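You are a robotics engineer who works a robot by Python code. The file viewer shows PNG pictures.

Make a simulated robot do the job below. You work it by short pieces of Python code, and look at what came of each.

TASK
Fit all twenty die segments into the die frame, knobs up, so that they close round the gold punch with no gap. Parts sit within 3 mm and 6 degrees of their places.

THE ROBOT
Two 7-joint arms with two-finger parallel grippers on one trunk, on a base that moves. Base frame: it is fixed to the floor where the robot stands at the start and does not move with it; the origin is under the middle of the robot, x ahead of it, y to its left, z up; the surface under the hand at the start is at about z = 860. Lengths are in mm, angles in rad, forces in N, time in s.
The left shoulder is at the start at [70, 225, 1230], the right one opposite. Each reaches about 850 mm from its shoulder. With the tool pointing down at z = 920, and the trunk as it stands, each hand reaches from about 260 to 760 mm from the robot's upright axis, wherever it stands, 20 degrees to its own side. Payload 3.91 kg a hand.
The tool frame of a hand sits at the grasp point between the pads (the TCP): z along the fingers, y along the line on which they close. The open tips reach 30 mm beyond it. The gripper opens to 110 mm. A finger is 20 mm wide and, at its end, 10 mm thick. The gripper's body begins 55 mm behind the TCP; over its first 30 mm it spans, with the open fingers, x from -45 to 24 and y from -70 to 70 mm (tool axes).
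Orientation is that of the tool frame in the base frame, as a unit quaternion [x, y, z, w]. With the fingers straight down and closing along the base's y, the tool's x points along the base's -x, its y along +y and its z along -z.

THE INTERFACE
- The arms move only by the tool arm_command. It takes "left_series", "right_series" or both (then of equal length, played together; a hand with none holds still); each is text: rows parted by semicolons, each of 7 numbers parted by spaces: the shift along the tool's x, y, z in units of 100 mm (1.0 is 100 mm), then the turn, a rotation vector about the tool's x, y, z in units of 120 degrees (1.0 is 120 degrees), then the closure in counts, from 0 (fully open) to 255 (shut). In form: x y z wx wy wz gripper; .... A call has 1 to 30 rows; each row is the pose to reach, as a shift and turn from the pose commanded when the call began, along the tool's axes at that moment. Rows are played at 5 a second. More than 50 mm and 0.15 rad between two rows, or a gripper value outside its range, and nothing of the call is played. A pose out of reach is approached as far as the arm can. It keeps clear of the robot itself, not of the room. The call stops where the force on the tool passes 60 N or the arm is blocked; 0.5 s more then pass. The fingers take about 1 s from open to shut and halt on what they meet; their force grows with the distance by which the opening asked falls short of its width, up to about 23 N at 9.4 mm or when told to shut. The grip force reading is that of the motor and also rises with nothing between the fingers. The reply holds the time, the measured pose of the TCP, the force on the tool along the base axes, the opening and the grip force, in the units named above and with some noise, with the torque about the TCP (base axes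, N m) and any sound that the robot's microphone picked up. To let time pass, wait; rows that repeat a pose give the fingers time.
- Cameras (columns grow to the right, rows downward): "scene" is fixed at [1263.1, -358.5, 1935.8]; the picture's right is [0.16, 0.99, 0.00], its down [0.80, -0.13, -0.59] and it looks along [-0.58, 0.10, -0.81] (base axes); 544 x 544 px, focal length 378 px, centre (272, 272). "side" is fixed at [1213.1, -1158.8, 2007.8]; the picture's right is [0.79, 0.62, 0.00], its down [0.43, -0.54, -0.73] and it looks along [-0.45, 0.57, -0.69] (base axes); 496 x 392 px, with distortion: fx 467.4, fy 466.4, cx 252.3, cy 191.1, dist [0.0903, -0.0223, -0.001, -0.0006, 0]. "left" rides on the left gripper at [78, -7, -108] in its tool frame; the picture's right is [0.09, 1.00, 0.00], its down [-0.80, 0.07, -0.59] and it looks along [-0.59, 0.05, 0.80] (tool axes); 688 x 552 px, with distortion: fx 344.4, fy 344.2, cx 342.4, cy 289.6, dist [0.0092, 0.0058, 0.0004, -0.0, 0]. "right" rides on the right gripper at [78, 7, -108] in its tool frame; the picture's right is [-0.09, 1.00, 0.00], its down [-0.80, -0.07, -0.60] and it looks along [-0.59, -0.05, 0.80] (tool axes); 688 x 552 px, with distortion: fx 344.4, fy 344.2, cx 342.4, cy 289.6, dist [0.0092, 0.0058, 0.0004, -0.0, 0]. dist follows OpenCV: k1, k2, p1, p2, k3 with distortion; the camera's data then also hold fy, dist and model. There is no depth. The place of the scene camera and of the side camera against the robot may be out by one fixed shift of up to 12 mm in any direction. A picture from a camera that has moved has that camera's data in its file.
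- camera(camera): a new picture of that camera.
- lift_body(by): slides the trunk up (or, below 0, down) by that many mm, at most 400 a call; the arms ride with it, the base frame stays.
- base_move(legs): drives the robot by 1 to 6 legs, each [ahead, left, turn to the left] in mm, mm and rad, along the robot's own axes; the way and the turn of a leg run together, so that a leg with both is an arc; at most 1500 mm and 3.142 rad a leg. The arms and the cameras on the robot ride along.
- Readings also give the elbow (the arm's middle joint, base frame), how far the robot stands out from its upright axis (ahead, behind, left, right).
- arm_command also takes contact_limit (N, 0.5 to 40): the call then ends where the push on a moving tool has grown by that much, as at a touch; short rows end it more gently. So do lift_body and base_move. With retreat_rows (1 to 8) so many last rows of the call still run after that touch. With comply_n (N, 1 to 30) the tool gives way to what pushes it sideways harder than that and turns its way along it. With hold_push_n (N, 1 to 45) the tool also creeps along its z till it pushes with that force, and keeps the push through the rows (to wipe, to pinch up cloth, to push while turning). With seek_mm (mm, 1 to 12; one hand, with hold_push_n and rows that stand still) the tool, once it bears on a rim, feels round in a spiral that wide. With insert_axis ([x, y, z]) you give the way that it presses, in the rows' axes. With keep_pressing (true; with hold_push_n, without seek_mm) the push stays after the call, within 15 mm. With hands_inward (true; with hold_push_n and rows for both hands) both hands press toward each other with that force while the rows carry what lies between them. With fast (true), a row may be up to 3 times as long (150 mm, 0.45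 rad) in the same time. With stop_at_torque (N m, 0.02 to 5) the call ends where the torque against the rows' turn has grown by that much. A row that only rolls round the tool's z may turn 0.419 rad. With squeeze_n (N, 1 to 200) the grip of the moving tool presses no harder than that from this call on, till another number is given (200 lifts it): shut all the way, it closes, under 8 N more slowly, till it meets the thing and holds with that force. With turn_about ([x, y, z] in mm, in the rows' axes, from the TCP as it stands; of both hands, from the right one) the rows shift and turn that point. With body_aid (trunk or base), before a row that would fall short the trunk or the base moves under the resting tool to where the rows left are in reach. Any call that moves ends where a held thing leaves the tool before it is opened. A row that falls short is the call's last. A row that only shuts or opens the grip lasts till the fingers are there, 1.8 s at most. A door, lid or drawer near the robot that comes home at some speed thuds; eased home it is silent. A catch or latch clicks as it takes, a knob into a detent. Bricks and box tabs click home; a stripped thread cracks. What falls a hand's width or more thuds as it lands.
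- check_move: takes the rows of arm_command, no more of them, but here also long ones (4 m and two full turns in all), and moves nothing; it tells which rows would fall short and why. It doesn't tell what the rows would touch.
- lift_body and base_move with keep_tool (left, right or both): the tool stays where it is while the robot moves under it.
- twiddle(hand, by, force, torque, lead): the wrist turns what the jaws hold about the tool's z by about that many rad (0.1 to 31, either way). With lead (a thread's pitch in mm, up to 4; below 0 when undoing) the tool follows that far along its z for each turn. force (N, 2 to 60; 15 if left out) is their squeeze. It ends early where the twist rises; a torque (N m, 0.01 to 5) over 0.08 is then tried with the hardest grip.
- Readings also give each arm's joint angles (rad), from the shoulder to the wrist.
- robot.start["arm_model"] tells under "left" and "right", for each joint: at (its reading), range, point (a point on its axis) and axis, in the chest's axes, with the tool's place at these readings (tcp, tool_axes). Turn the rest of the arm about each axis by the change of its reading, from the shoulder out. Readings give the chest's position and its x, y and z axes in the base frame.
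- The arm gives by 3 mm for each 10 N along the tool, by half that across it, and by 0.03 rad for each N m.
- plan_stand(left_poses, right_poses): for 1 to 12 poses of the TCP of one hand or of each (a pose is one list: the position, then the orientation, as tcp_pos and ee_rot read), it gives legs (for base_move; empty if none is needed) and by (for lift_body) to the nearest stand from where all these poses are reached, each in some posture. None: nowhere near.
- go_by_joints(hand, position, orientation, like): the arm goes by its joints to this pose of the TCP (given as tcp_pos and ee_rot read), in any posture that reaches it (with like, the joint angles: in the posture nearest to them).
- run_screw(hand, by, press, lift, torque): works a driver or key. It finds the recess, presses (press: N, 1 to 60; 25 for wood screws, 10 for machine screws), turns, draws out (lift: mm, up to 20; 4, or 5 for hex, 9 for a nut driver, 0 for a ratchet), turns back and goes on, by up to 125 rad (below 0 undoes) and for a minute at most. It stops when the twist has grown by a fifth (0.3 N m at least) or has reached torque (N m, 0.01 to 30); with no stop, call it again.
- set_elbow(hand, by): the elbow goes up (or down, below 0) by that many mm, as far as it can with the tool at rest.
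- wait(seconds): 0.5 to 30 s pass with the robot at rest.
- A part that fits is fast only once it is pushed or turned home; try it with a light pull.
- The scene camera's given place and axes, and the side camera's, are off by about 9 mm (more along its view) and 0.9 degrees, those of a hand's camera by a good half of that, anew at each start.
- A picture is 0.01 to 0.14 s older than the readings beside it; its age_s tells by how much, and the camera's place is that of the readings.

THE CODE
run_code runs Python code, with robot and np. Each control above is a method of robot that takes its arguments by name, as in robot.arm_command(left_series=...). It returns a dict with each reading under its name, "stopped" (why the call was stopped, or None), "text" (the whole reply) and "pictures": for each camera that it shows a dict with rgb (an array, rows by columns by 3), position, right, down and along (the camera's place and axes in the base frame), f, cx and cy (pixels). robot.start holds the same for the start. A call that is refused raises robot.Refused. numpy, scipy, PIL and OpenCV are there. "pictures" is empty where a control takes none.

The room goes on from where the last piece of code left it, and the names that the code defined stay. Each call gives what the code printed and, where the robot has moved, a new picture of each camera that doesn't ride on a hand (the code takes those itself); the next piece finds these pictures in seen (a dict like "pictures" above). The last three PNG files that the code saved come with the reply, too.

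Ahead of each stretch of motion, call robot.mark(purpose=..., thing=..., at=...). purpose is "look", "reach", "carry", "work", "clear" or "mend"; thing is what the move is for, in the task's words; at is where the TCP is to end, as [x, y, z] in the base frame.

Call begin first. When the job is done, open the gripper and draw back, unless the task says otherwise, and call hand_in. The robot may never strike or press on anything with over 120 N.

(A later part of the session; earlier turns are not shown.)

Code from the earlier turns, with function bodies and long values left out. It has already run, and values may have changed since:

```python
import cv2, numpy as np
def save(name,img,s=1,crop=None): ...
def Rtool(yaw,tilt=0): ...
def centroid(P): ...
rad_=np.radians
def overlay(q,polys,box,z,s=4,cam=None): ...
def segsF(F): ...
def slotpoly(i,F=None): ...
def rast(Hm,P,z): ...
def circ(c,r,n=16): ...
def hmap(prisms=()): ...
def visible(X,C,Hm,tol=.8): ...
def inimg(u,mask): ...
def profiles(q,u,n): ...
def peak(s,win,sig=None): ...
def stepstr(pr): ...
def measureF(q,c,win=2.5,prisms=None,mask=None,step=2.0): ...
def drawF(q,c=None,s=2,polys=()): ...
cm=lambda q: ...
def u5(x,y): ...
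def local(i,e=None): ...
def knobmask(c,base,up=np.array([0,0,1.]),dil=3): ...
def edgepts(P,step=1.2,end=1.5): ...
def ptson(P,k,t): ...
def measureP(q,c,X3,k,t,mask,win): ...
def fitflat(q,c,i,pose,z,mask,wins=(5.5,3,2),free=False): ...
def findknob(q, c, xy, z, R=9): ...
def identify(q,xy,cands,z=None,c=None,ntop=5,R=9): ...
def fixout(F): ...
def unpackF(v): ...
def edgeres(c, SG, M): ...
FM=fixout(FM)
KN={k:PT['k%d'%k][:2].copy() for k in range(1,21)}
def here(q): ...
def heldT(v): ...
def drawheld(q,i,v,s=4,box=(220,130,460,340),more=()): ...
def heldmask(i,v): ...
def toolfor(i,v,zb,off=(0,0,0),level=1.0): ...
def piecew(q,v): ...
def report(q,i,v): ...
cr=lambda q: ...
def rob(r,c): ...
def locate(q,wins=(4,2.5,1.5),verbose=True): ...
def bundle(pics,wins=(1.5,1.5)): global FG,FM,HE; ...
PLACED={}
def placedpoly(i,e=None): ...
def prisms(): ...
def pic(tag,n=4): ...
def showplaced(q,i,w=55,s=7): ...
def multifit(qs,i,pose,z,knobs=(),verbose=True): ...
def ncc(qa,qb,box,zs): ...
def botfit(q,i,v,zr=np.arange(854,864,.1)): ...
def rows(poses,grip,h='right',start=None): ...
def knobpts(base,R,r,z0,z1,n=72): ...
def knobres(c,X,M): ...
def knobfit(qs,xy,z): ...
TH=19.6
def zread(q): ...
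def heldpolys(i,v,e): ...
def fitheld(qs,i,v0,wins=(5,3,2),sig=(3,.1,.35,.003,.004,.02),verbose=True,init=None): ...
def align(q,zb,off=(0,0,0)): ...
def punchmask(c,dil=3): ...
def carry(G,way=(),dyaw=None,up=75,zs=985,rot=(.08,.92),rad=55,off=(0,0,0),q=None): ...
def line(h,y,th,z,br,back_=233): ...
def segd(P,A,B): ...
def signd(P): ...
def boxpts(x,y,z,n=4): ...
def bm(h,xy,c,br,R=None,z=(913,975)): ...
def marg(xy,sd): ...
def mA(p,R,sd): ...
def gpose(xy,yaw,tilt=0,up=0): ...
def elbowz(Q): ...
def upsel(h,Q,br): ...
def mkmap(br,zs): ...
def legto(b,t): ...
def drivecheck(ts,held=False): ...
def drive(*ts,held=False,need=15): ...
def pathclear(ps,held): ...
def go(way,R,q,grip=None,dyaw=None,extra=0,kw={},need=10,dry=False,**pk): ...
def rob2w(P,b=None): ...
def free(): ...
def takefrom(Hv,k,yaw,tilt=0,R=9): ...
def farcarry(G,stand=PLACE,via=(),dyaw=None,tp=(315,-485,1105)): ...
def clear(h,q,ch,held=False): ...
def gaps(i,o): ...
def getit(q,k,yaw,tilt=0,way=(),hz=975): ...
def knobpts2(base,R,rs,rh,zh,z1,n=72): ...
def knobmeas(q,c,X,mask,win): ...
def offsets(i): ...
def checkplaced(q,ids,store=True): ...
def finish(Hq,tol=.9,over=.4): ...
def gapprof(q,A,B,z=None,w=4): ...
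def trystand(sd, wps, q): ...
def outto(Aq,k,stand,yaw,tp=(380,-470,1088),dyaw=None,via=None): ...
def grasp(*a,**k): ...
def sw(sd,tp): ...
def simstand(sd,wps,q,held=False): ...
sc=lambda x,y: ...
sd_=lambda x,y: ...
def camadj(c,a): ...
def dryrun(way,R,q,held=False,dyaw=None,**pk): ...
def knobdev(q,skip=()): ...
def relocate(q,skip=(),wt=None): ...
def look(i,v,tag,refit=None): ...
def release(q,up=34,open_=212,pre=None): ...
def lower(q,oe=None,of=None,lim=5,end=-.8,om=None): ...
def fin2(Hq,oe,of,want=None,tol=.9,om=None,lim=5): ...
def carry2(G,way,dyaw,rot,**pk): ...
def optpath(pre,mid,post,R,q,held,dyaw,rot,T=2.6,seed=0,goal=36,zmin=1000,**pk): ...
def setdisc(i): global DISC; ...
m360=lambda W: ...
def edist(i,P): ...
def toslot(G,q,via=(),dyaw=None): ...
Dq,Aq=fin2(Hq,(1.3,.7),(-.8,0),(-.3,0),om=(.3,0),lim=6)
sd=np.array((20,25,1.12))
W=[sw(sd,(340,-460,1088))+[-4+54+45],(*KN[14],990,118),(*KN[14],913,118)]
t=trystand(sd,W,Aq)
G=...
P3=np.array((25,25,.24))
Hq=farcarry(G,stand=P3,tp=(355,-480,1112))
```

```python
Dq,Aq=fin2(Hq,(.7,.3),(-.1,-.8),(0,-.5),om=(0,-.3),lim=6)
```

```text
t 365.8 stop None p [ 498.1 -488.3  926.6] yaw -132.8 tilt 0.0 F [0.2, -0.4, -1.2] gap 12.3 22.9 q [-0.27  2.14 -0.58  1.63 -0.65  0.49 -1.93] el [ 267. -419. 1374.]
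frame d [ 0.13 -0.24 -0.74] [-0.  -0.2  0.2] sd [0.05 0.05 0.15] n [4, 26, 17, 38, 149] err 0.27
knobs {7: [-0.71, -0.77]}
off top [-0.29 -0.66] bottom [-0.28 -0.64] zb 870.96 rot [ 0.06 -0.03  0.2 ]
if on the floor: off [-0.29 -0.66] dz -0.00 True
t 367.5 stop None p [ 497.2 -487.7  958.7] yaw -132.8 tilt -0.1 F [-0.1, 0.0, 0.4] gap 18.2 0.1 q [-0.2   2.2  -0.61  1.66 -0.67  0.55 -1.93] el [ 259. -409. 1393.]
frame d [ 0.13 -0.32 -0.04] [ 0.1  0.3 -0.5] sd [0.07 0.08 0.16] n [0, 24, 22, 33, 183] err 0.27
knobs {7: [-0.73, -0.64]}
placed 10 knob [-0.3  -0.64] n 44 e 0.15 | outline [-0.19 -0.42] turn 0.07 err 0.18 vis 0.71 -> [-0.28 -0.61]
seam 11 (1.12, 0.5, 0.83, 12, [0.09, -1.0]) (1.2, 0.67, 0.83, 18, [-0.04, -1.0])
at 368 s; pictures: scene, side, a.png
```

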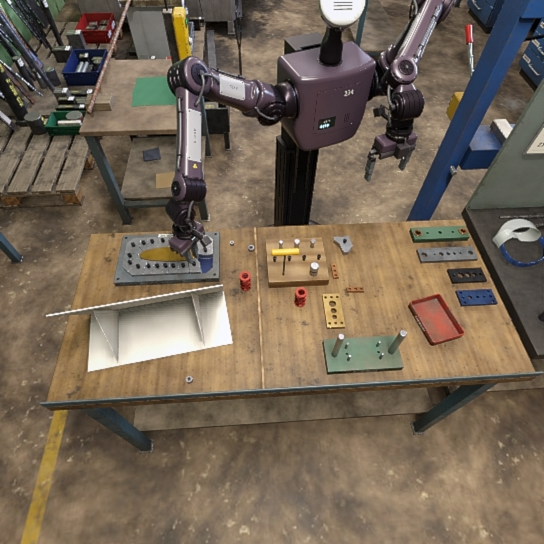

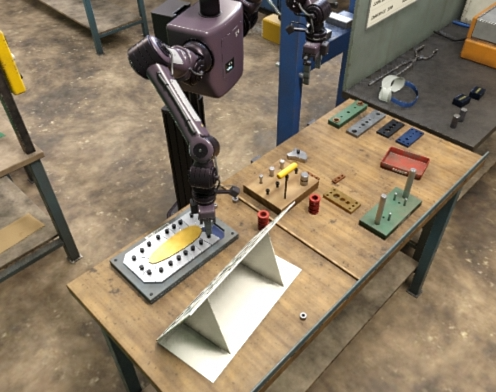

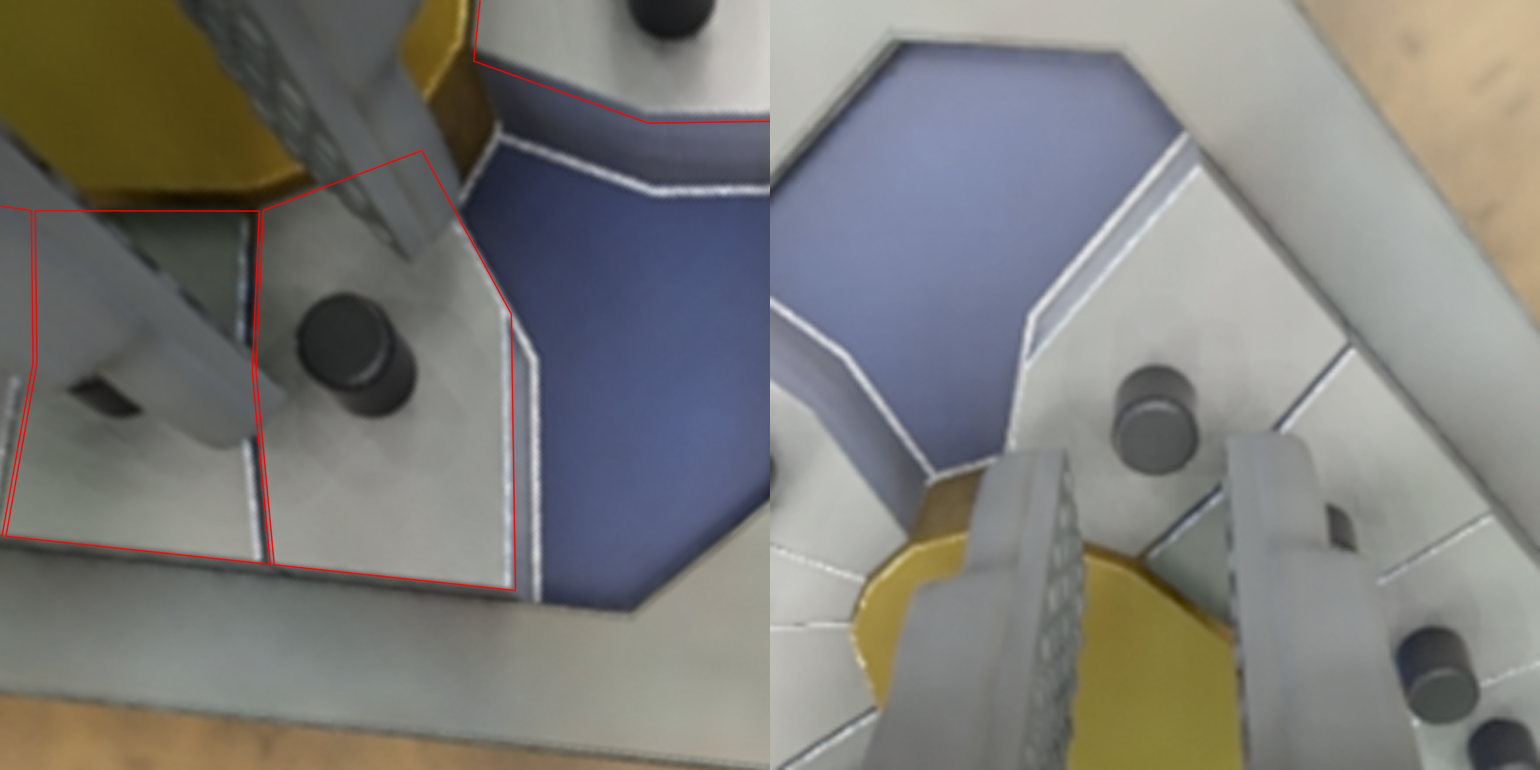

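```python
PLACED[8][:2]=(-.7,-.1);PLACED[7][:2]=(-.5,-.1)
sd=np.array((-15,10,.9));W=[sw(sd,(335,-440,1088))+[227+37-25],(*KN[11],990,230),(*KN[11],913,230)]
t=trystand(sd,m360(W),Aq);print(np.round(W[0]),t[:60],simstand(sd,m360(W),Aq))
if t=='ok':
    q=outto(Aq,11,sd,230,tp=(335,-440,1088))
    if q is not None:
        G=getit(q,11,230)
        if G is not None: save('a.png',drawheld(G,9,G['v']));setdisc(9)
```

```text
[ 538.   -1. 1088.  239.] ok ([((96, 'pins', 'hand'), 0), ((57, 'pins', 'hand'), 0)], array([-0.4 ,  2.14, -0.12,  2.25, -0.81,  0.09, -0.74]))
rows 8 clear (101, 'sign', 'hand') q7 end -1.18
t 369.9 stop None p [ 458.2 -323.8 1088.9] yaw -156.9 tilt -0.1 F [-0.2, 0.1, 0.2] gap 32.7 0.2 q [ 0.22  2.32 -0.3   2.13 -1.14  0.6  -1.23] el [ 179. -404. 1430.]
drive clearance {'left': (163, 'screen', 'hand', 1170), 'right': (38, 'T', 'hand', 1060)} edge 345
t 372.5 stop None p [ 538.6    1.3 1088.3] yaw -119.2 tilt -0.2 F [-0.5, 0.4, -0.3] gap 29.4 0.1 q [ 0.22  2.32 -0.29  2.13 -1.14  0.6  -1.23] el [ 368. -234. 1428.]
[-15.1, 13.0, 0.908]
knob [473.3  44.2] [(9, 6, 0.21, 4.6), (9, 236, 1.3, 1.3), (9, 140, 1.3, 1.4), (9, 288, 1.3, 1.0), (9, 164, 1.37, 0.9)] inset 0.40 err 0.20 vis 1.00 knob local [ 0.1 -0.1]
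rows 8 clear (57, 'pins', 'hand') q7 end -0.79
t 375.6 stop None p [471.9  42.1 912.5] yaw -130.2 tilt -0.3 F [-1.9, -0.6, 0.5] gap 12.6 22.7 q [-0.36  2.   -0.08  2.24 -0.96  0.04 -0.78] el [ 457. -194. 1342.]
prior [ 0.   -0.2  33.86] [  0.     0.24 135.98]
held xyz [ 1.3  -0.21 33.75] rx ry th [  0.06   0.22 135.8 ] ins [0.34] n [172, 94, 19] err [0.19] knob near/far px [(nan, -0.03)]
at 376 s; pictures: scene, side, a.png
```

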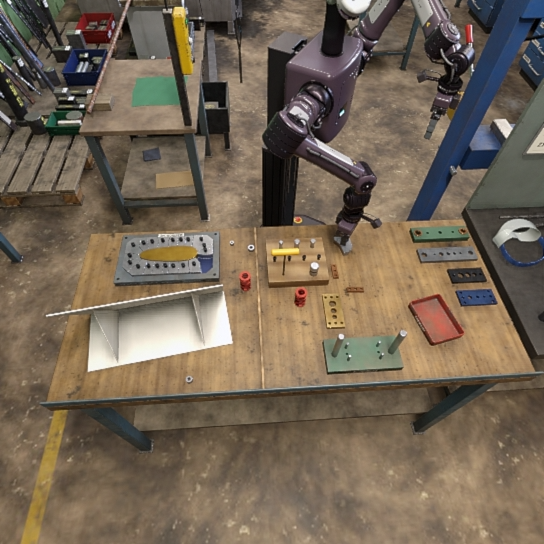

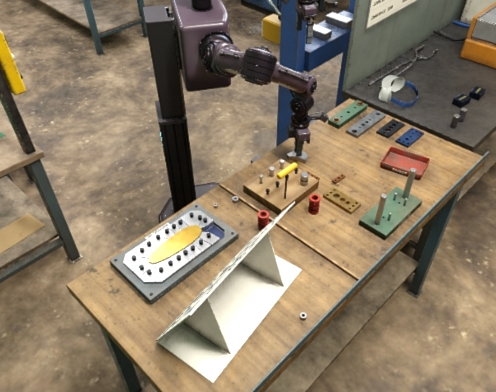

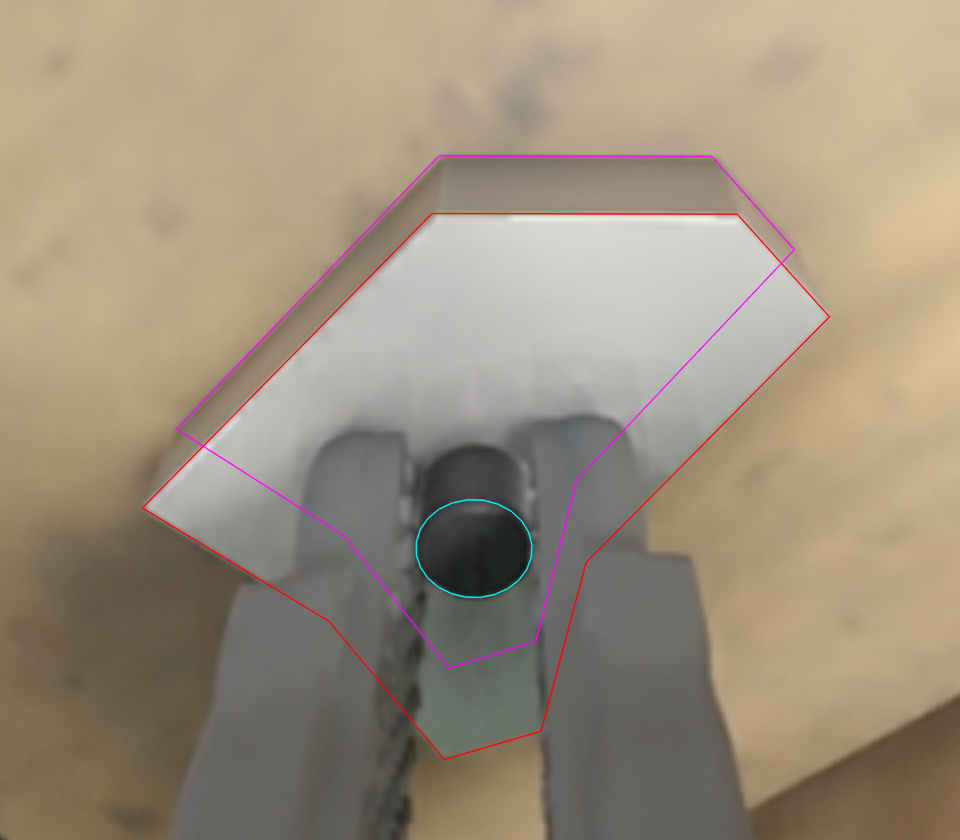

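```python
Hq=farcarry(G,stand=np.array((-15,13,.26)),tp=(335,-445,1105))
if Hq is not None: save('a.png',drawheld(Hq,9,Hq['v'])); checkplaced(Hq,[10,11,8,7],store=False);offsets(9)
```

```text
rows 7 clear (66, 'pins', 'hand') q7 end -1.33
t 377.7 stop None p [ 542.8    2.9 1105. ] yaw -115.6 tilt 0.0 F [-0.9, -0.4, -4.0] gap 12.6 22.2 q [ 0.23  2.33 -0.26  2.1  -1.18  0.64 -1.32] el [ 361. -234. 1434.]
drive clearance {'left': (165, 'screen', 'hand', 1170), 'right': (30, 'T', 'held', 1052)} edge 383
t 379.7 stop None p [ 424.6 -332.  1105.1] yaw -152.7 tilt 0.0 F [-1.1, -0.6, -4.3] gap 12.6 23.2 q [ 0.23  2.33 -0.26  2.1  -1.18  0.64 -1.32] el [ 140. -412. 1430.]
[-19.7, 9.8, 0.262]
rows 7 clear (74, 'sign', 'held') q7 end -1.88
t 382.1 stop None p [ 485.8 -453.2  955.3] yaw -135.7 tilt -0.4 F [0.0, -0.4, -4.4] gap 12.6 22.6 q [-0.23  2.1  -0.39  1.66 -0.89  0.46 -1.88] el [ 226. -430. 1370.]
frame d [-0.36 -1.04  0.22] [ 0.2  0.9 -2.1] sd [0.08 0.08 0.18] n [0, 0, 20, 48, 167] err 0.38
knobs {11: [-0.09, -0.23], 10: [0.04, 0.28]} shift [ 0.01 -0.01]
held xyz [ 1.36 -0.19 33.67] rx ry th [  0.09   0.19 135.71] ins [0.36 0.34] n [173, 94, 19] err [0.19, 0.22] knob near/far px [(nan, -0.05), (nan, -0.19)]
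held xyz [ 1.35 -0.18 33.72] rx ry th [  0.03   0.22 135.65] ins [0.34] n [171, 94, 19] err [0.22] knob near/far px [(nan, -0.22)]
off top [-0.55 -0.46] bottom [-0.65 -0.46] zb 901.15 rot [ 0.01  0.29 -0.07]
placed 10 knob [-0.22 -0.35] n 32 e 0.08 | outline [ 0.03 -0.1 ] turn 0.14 err 0.12 vis 0.45 -> [-0.28 -0.61]
placed 11 knob [-0.28 -1.11] n 47 e 0.12 | outline [-0.48 -1.38] turn 0.08 err 0.13 vis 0.68 -> [-0.2  -0.86]
entry [0.47 0.65] -0.21 {8: 1.81, 'rim': 0.24, 10: 1.79, 'punch': 1.67}
final [-0.1   0.07] -0.16 {8: 1.48, 'rim': 0.91, 10: 1.51, 'punch': 0.88}
at 382 s; pictures: scene, side, a.png
```

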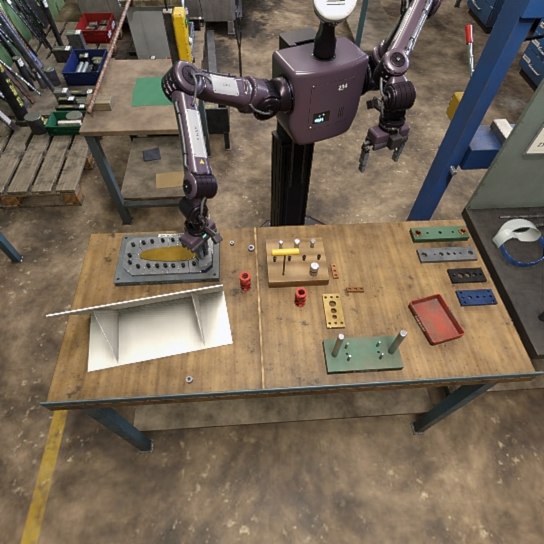

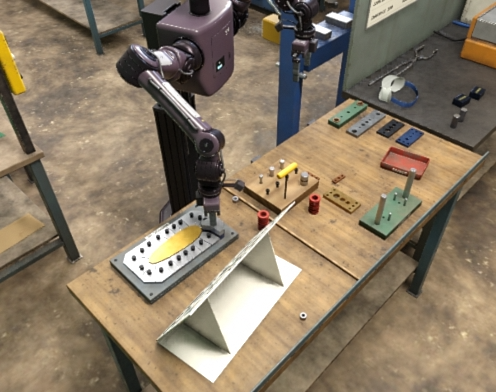

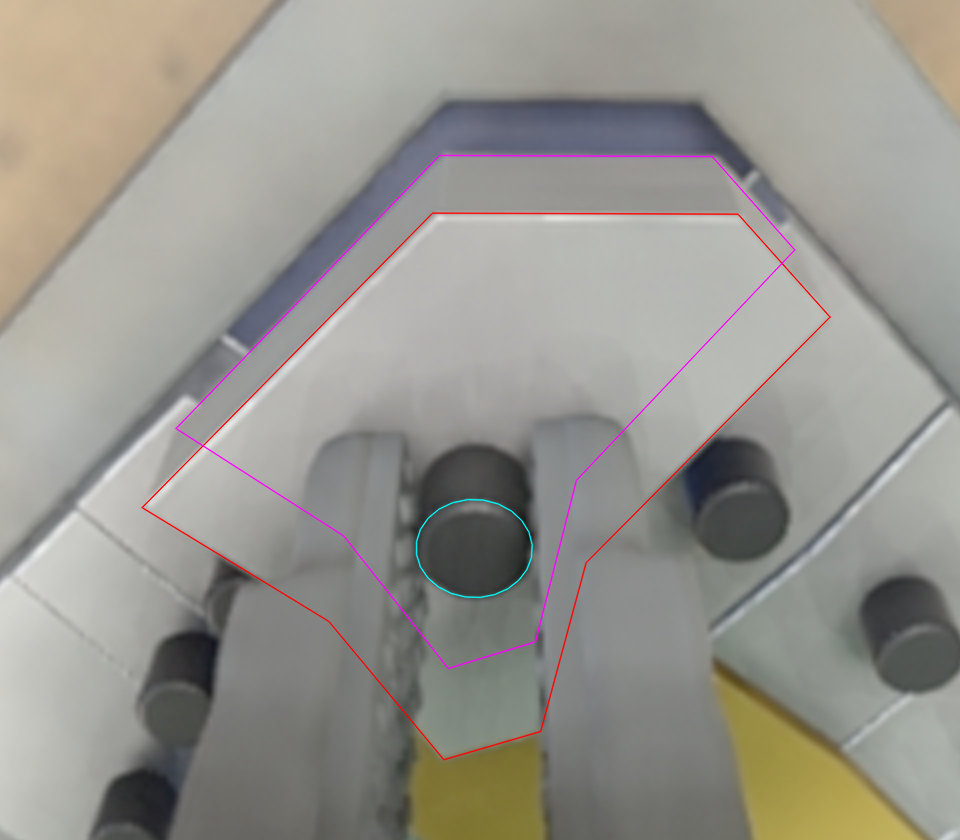

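```python
Dq,Aq=fin2(Hq,(.5,.65),(-.15,-.1),(-.1,-.05),om=(-.15,-.05),lim=5)
```

```text
t 384.6 stop None p [ 485.6 -452.5  925.2] yaw -135.8 tilt -0.2 F [-2.1, -0.1, -4.5] gap 12.6 22.9 q [-0.31  2.05 -0.36  1.64 -0.85  0.41 -1.87] el [ 236. -434. 1352.]
frame d [ 0.24 -0.44 -0.52] [-0.1 -0.1 -0.2] sd [0.06 0.06 0.22] n [0, 0, 0, 25, 142] err 0.24
knobs {11: [-0.43, -0.76]}
off top [-0.45 -0.58] bottom [-0.45 -0.54] zb 872.08 rot [ 0.1  -0.   -0.18]
if on the floor: off [-0.96 -0.96] dz 1.12 True
NOT RELEASED
at 385 s; pictures: scene, side, a.png
```

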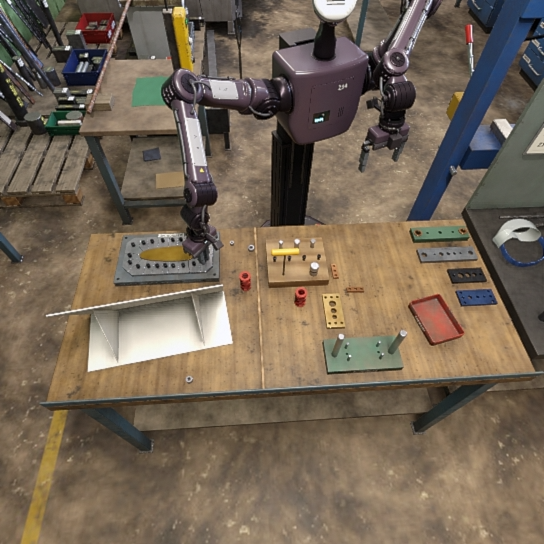

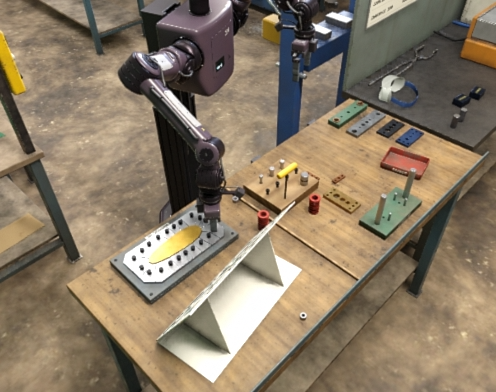

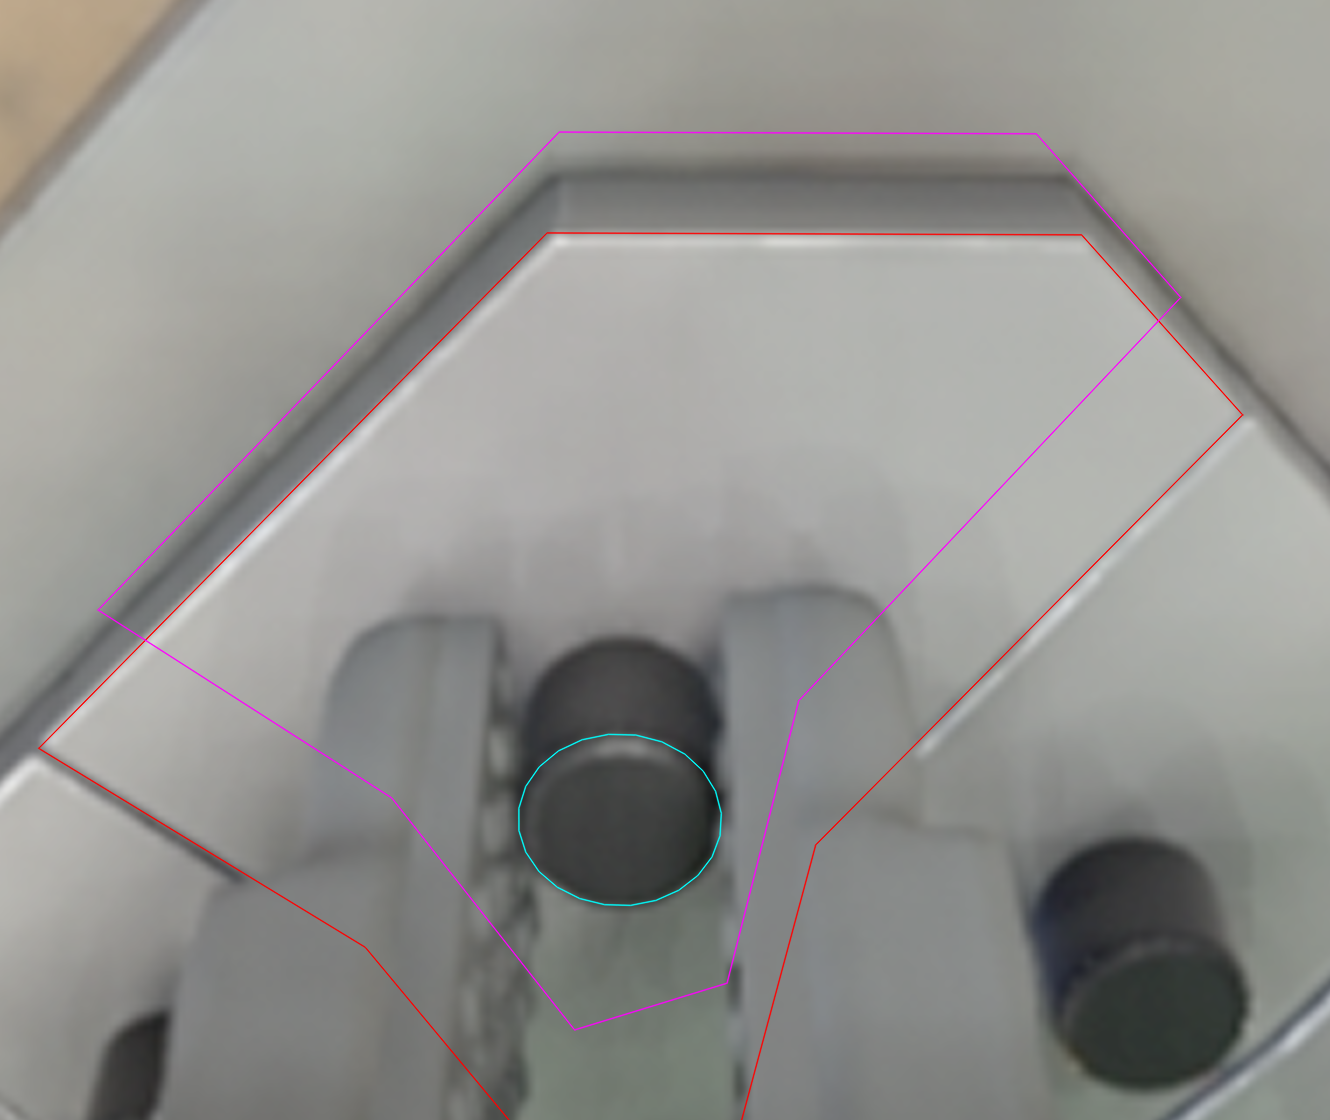

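```python
Dq['offf']=np.array([-.3,-.3]);Aq=release(Dq,pre=np.array([.1,.1,-1.2]))
```

```text
t 386.7 stop None p [ 487.9 -451.4  958. ] yaw -135.8 tilt 0.0 F [0.6, 0.0, -0.6] gap 18.6 0.1 q [-0.21  2.11 -0.4   1.66 -0.88  0.45 -1.87] el [ 224. -428. 1371.]
frame d [ 0.29 -1.32  0.06] [-0.1  0.4 -0.3] sd [0.08 0.08 0.16] n [0, 0, 26, 48, 167] err 0.26
knobs {11: [-0.18, -0.39]}
placed 9 knob [-0.15 -0.44] n 46 e 0.17 | outline [-0.12 -0.74] turn -0.77 err 0.17 vis 0.72 -> [-0.17 -0.39]
placed 10 knob [-0.27 -0.54] n 22 e 0.08 | outline [ 0.19 -0.38] turn -0.17 err 0.13 vis 0.64 -> [-0.28 -0.61]
seam 9 (1.45, -0.43, 0.85, 12, [1.0, 0.02]) None
seam 10 (0.33, -0.58, 0.57, 19, [0.02, -1.0]) None
at 387 s; pictures: scene, side, a.png
```

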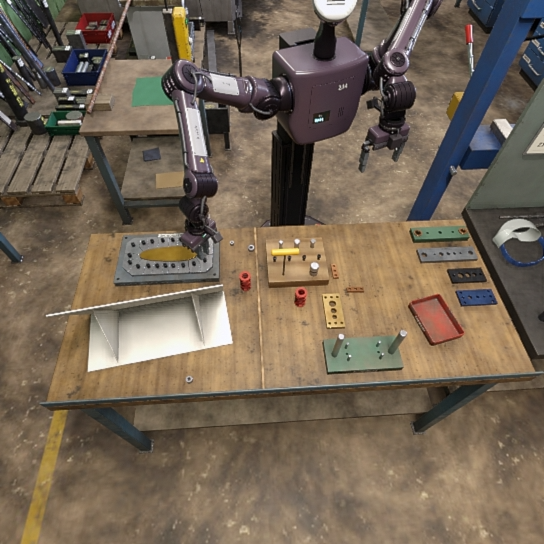

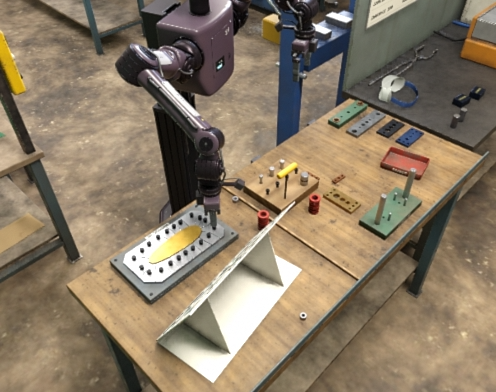

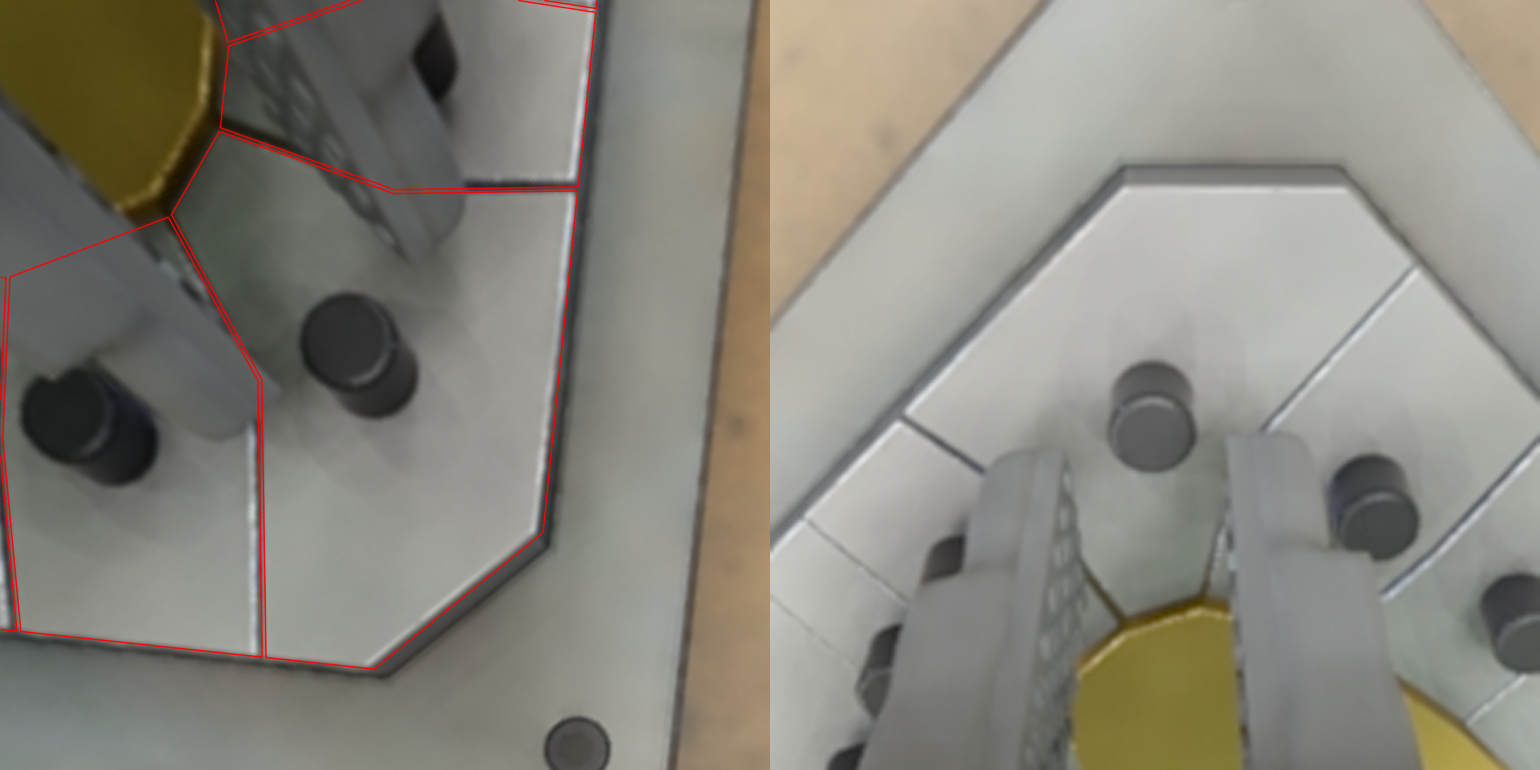

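```python
p,R=here(Aq);end=np.array([440.,-545,1105]);robot.mark(purpose='clear',thing='die segments',at=end.tolist())
r=go([p+[-3,-6,60],end],Rtool(rad_(178)),Aq,grip=lambda n:np.r_[212,np.linspace(200,0,n-1)],rad=70,rot=(.15,1))
if r is not None:
    Fq=pic('final',8);locate(Fq);PL0={k:v.copy() for k,v in PLACED.items()};res_f=checkplaced(Fq,range(20),store=False)
    save('a.png',cv2.resize(Fq['rgb'][0:300,120:580],None,fx=3,fy=3,interpolation=cv2.INTER_CUBIC))
    save('b.png',overlay(Fq,[(local(j)+centroid(slotpoly(j)),(255,0,0)) for j in range(20)],(335,540.01,-740,-405.01),FM['Z'][0]+TH,4))
```

```text
rows 9 clear (109, 'sign', 'hand') q7 end -1.49
t 388.9 stop None p [ 440.3 -546.5 1106. ] yaw 178.1 tilt 0.1 F [0.3, -1.2, -0.9] gap 110.0 0.0 q [ 0.13  2.28 -0.61  1.48 -1.19  0.74 -1.5 ] el [ 162. -418. 1418.]
frame d [-0.22 -0.55 -0.4 ] [-0.7 -1.4 -0.8] sd [0.17 0.2  0.13] n [0, 0, 183, 3, 261] err 0.44
placed 0 knob [-0.06  0.39] n 41 e 0.08 | outline [-0.84  0.59] turn 0.58 err 0.42 vis 0.78 -> [0.01 0.19]
placed 1 knob [ 0.1  -0.15] n 40 e 0.08 | outline [-0.47  0.21] turn 0.78 err 0.39 vis 0.79 -> [ 0.12 -0.85]
placed 2 knob [ 0.26 -0.39] n 41 e 0.12 | outline [-1.41 -0.45] turn -0.19 err 0.30 vis 0.77 -> [ 0.16 -0.42]
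placed 3 knob [ 0.25 -0.67] n 41 e 0.07 | outline [-1.2  -0.99] turn 0.10 err 0.18 vis 0.77 -> [ 0.2 -0.4]
placed 4 knob [ 0.2  -0.57] n 41 e 0.04 | outline [-1.17 -1.19] turn 0.46 err 0.13 vis 0.80 -> [ 0.12 -0.3 ]
placed 5 knob [ 0.18 -0.63] n 41 e 0.05 | outline [-0.12 -1.28] turn -0.26 err 0.09 vis 0.78 -> [ 0.1  -0.55]
placed 6 knob [-0.03 -0.03] n 41 e 0.08 | outline [-0.61  0.32] turn -0.46 err 0.16 vis 0.85 -> [-0.15  0.05]
placed 7 knob [-0.29 -0.35] n 41 e 0.07 | outline [ 0.52 -0.  ] turn -0.35 err 0.15 vis 0.77 -> [-0.5 -0.1]
placed 8 knob [-0.87 -0.08] n 41 e 0.06 | outline [-1.51 -0.27] turn -1.22 err 0.31 vis 0.83 -> [-0.7 -0.1]
placed 9 knob [ 0.18 -0.15] n 41 e 0.10 | outline [0.07 0.19] turn -0.23 err 0.18 vis 0.94 -> [-0.17 -0.39]
placed 10 knob [ 0.13 -0.24] n 40 e 0.12 | outline [ 0.48 -0.28] turn -0.14 err 0.11 vis 0.87 -> [-0.28 -0.61]
placed 11 knob [ 0.04 -1.01] n 41 e 0.11 | outline [ 0.43 -0.92] turn 0.18 err 0.13 vis 0.80 -> [-0.2  -0.86]
placed 12 knob [-0.54 -1.21] n 38 e 0.19 | outline [-0.48 -1.7 ] turn -0.16 err 0.10 vis 0.81 -> [ 0.  -0.4]
placed 13 knob [-0.6  -0.85] n 40 e 0.11 | outline [-0.4  -1.23] turn -0.15 err 0.13 vis 0.84 -> [-0.1 -0.2]
placed 14 knob [-0.35 -0.28] n 41 e 0.10 | outline [-0.19 -0.6 ] turn -0.00 err 0.25 vis 0.80 -> [0.05 0.35]
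placed 15 knob [-0.14  0.44] n 41 e 0.10 | outline [-0.06 -0.04] turn -0.21 err 0.23 vis 0.85 -> [0.15 0.9 ]
placed 16 knob [0.19 0.72] n 42 e 0.05 | outline [-0.16  0.33] turn -0.01 err 0.22 vis 0.90 -> [0.4 0.8]
placed 17 knob [0.53 0.19] n 41 e 0.05 | outline [0.79 0.17] turn -0.07 err 0.18 vis 0.96 -> [0.87 0.31]
placed 18 knob [0.47 0.16] n 41 e 0.07 | outline [ 0.21 -0.16] turn -0.28 err 0.06 vis 0.91 -> [0.54 0.31]
placed 19 knob [-0.01  0.16] n 41 e 0.07 | outline [-0.53  0.13] turn -0.81 err 0.19 vis 0.76 -> [-0.1  -0.04]
at 389 s; pictures: scene, side, a.png, b.png
```

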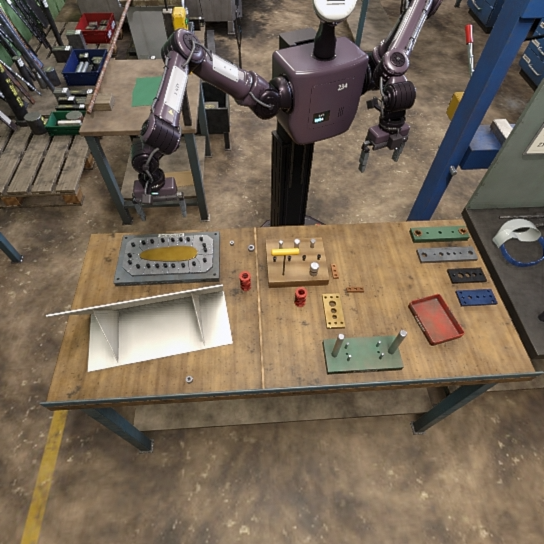

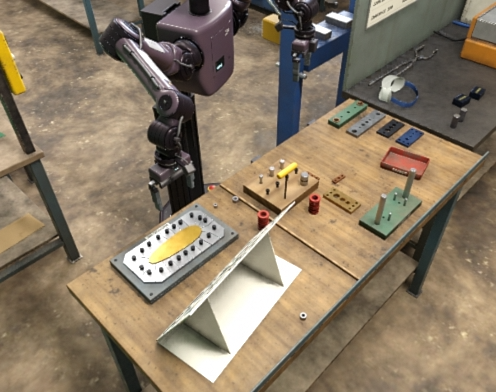

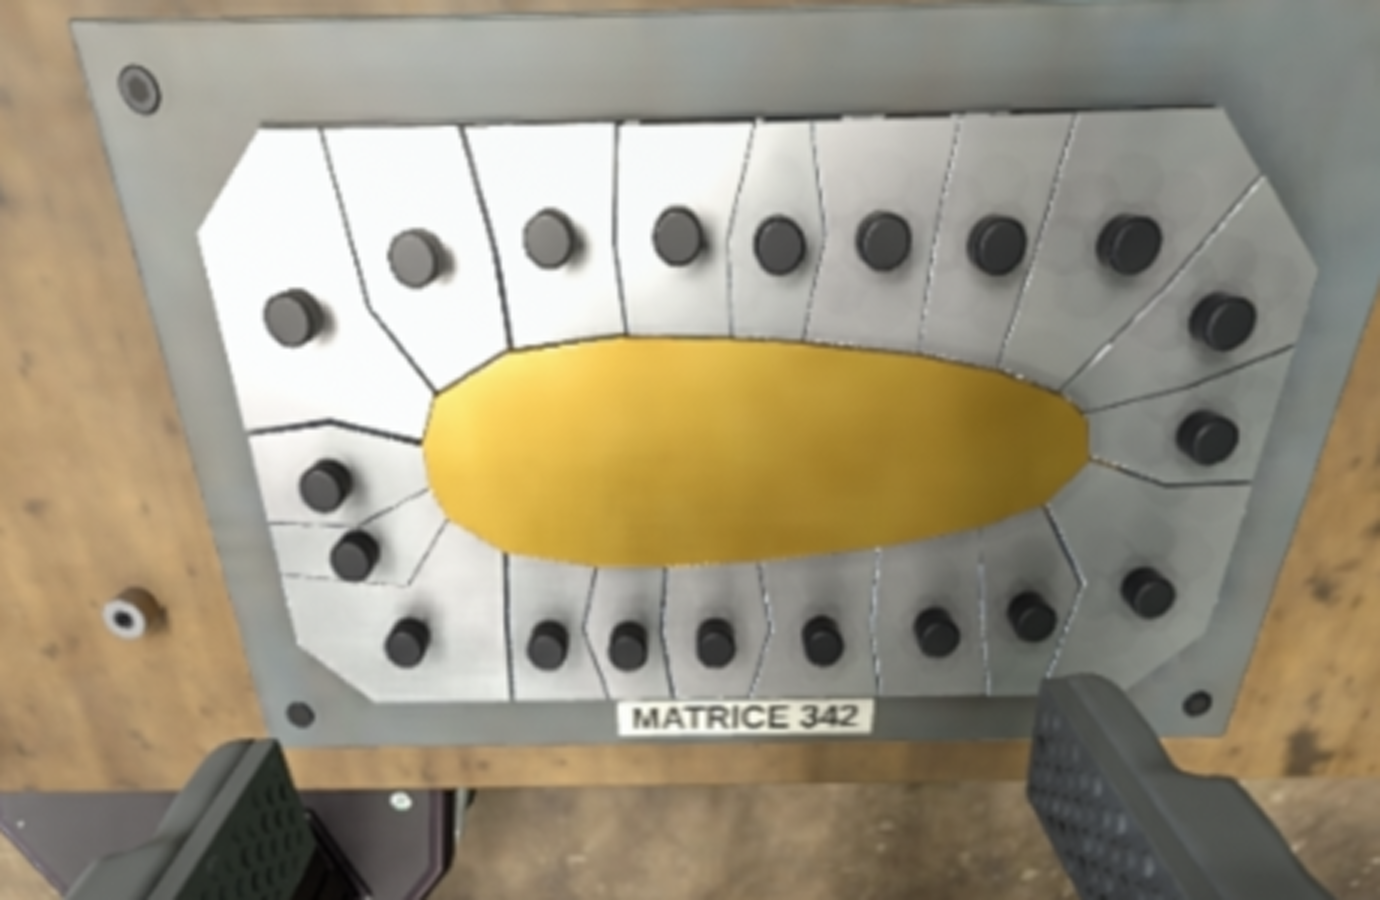

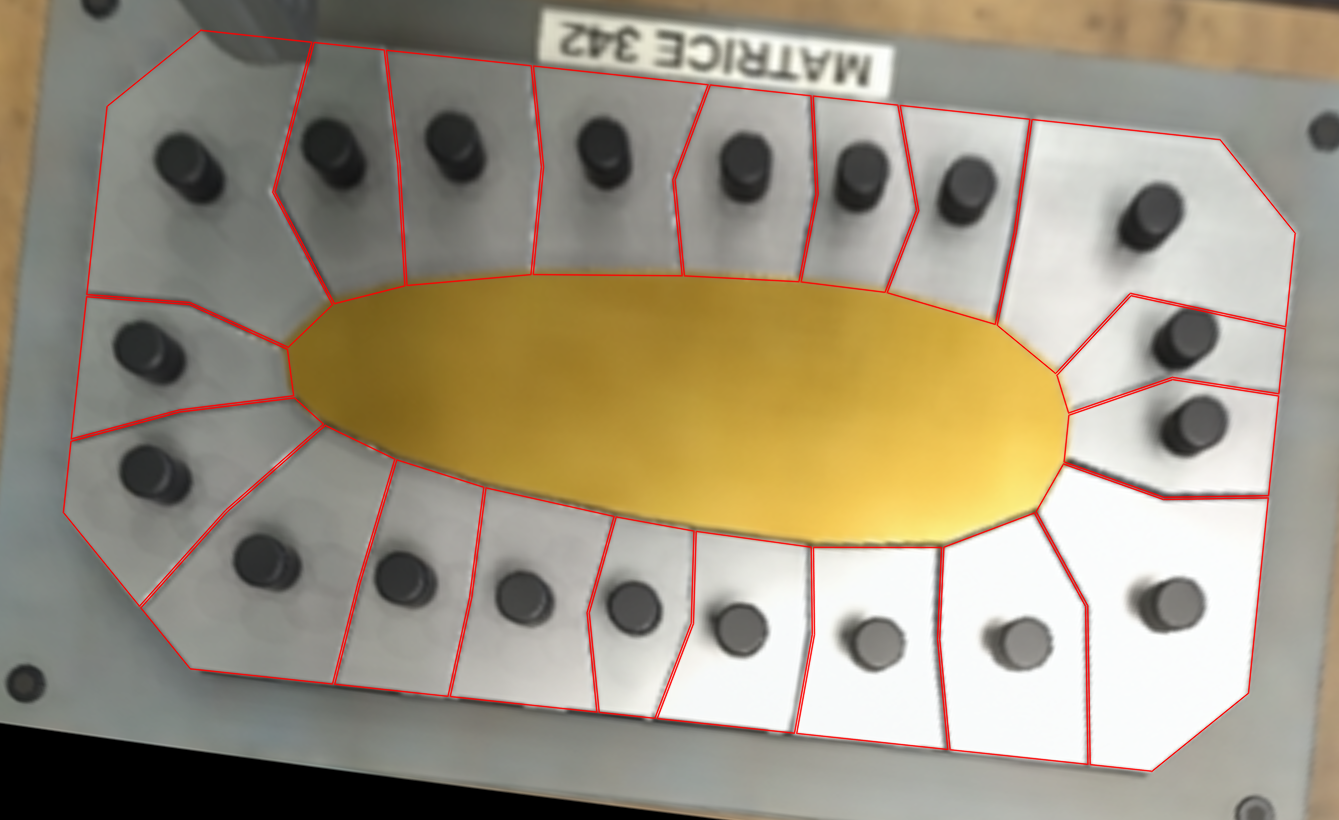

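```python
s0=robot.start['pictures'];print(list(s0))
up=lambda a,b,s:cv2.resize(a[b[1]:b[3],b[0]:b[2]],None,fx=s,fy=s,interpolation=cv2.INTER_CUBIC)
save('a.png',np.vstack([up(s0['scene']['rgb'],(40,200,544,420),3),up(seen['scene']['rgb'],(40,200,544,420),3)]))
save('b.png',np.hstack([up(s0['side']['rgb'],(60,60,496,392),2),up(seen['side']['rgb'],(60,60,496,392),2)]))
print('worst knob offset %.2f mm, worst turn %.2f deg'%(max(np.linalg.norm(v[0]) for v in res_f.values()),max(abs(np.degrees(v[2][2])) for v in res_f.values())),len(res_f))
```

```text
['scene', 'right', 'left', 'side']
worst knob offset 1.32 mm, worst turn 1.22 deg 20
at 389 s; pictures: a.png, b.png
```

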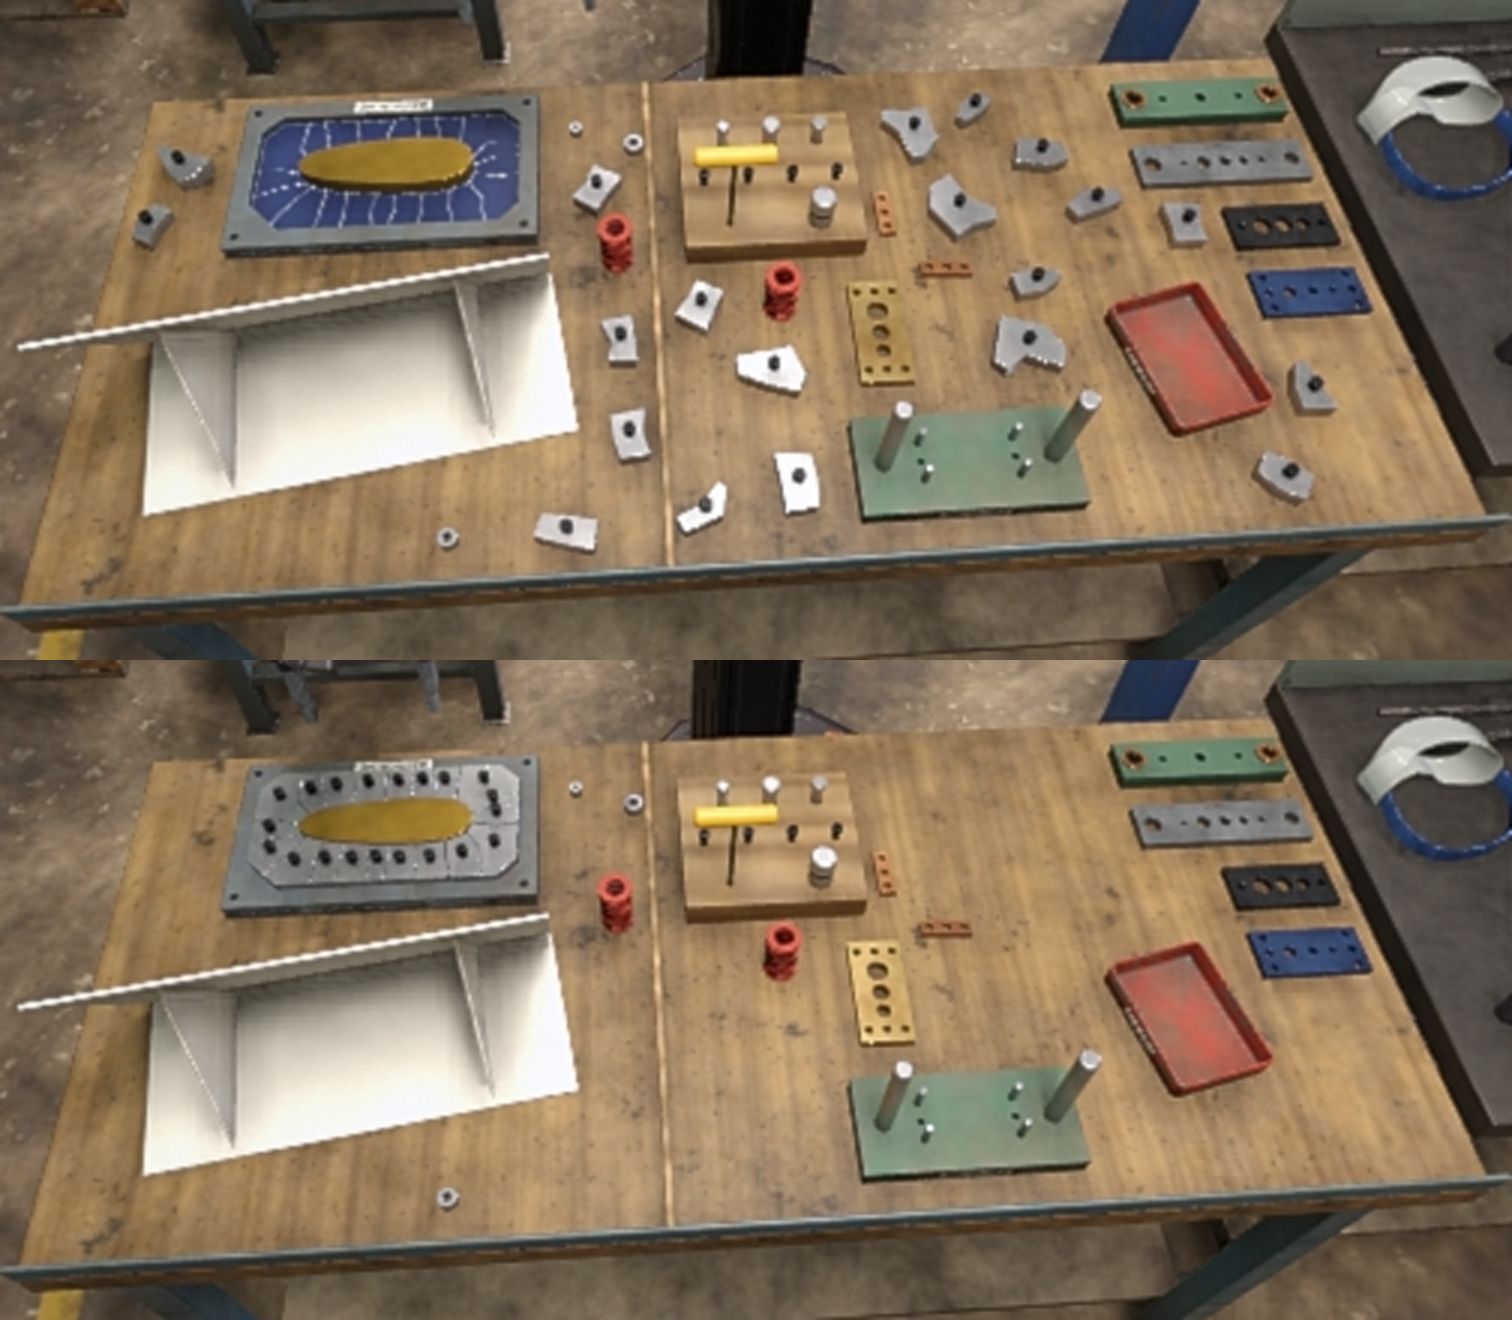

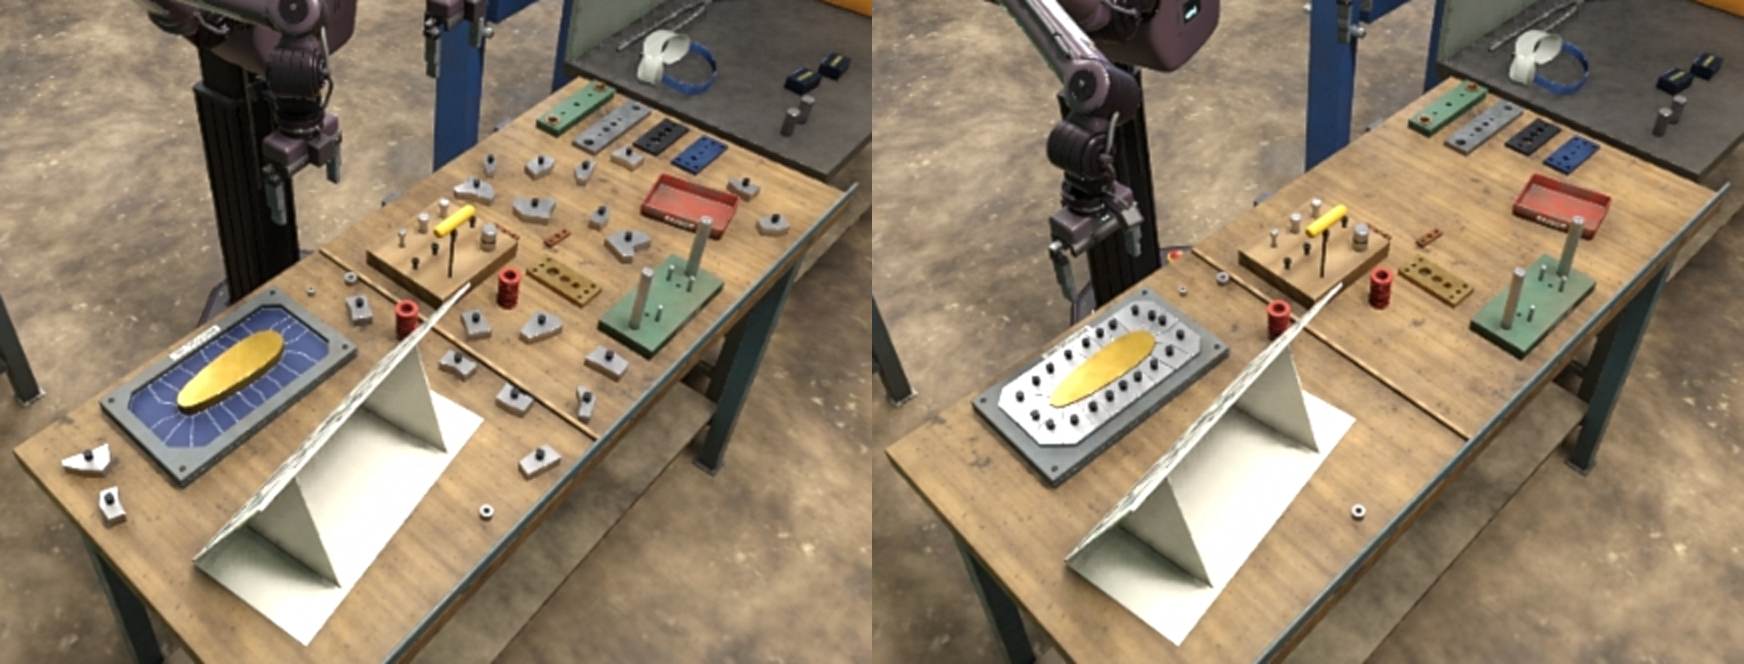

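Request:
hand_in()

```text
Handed in.
```

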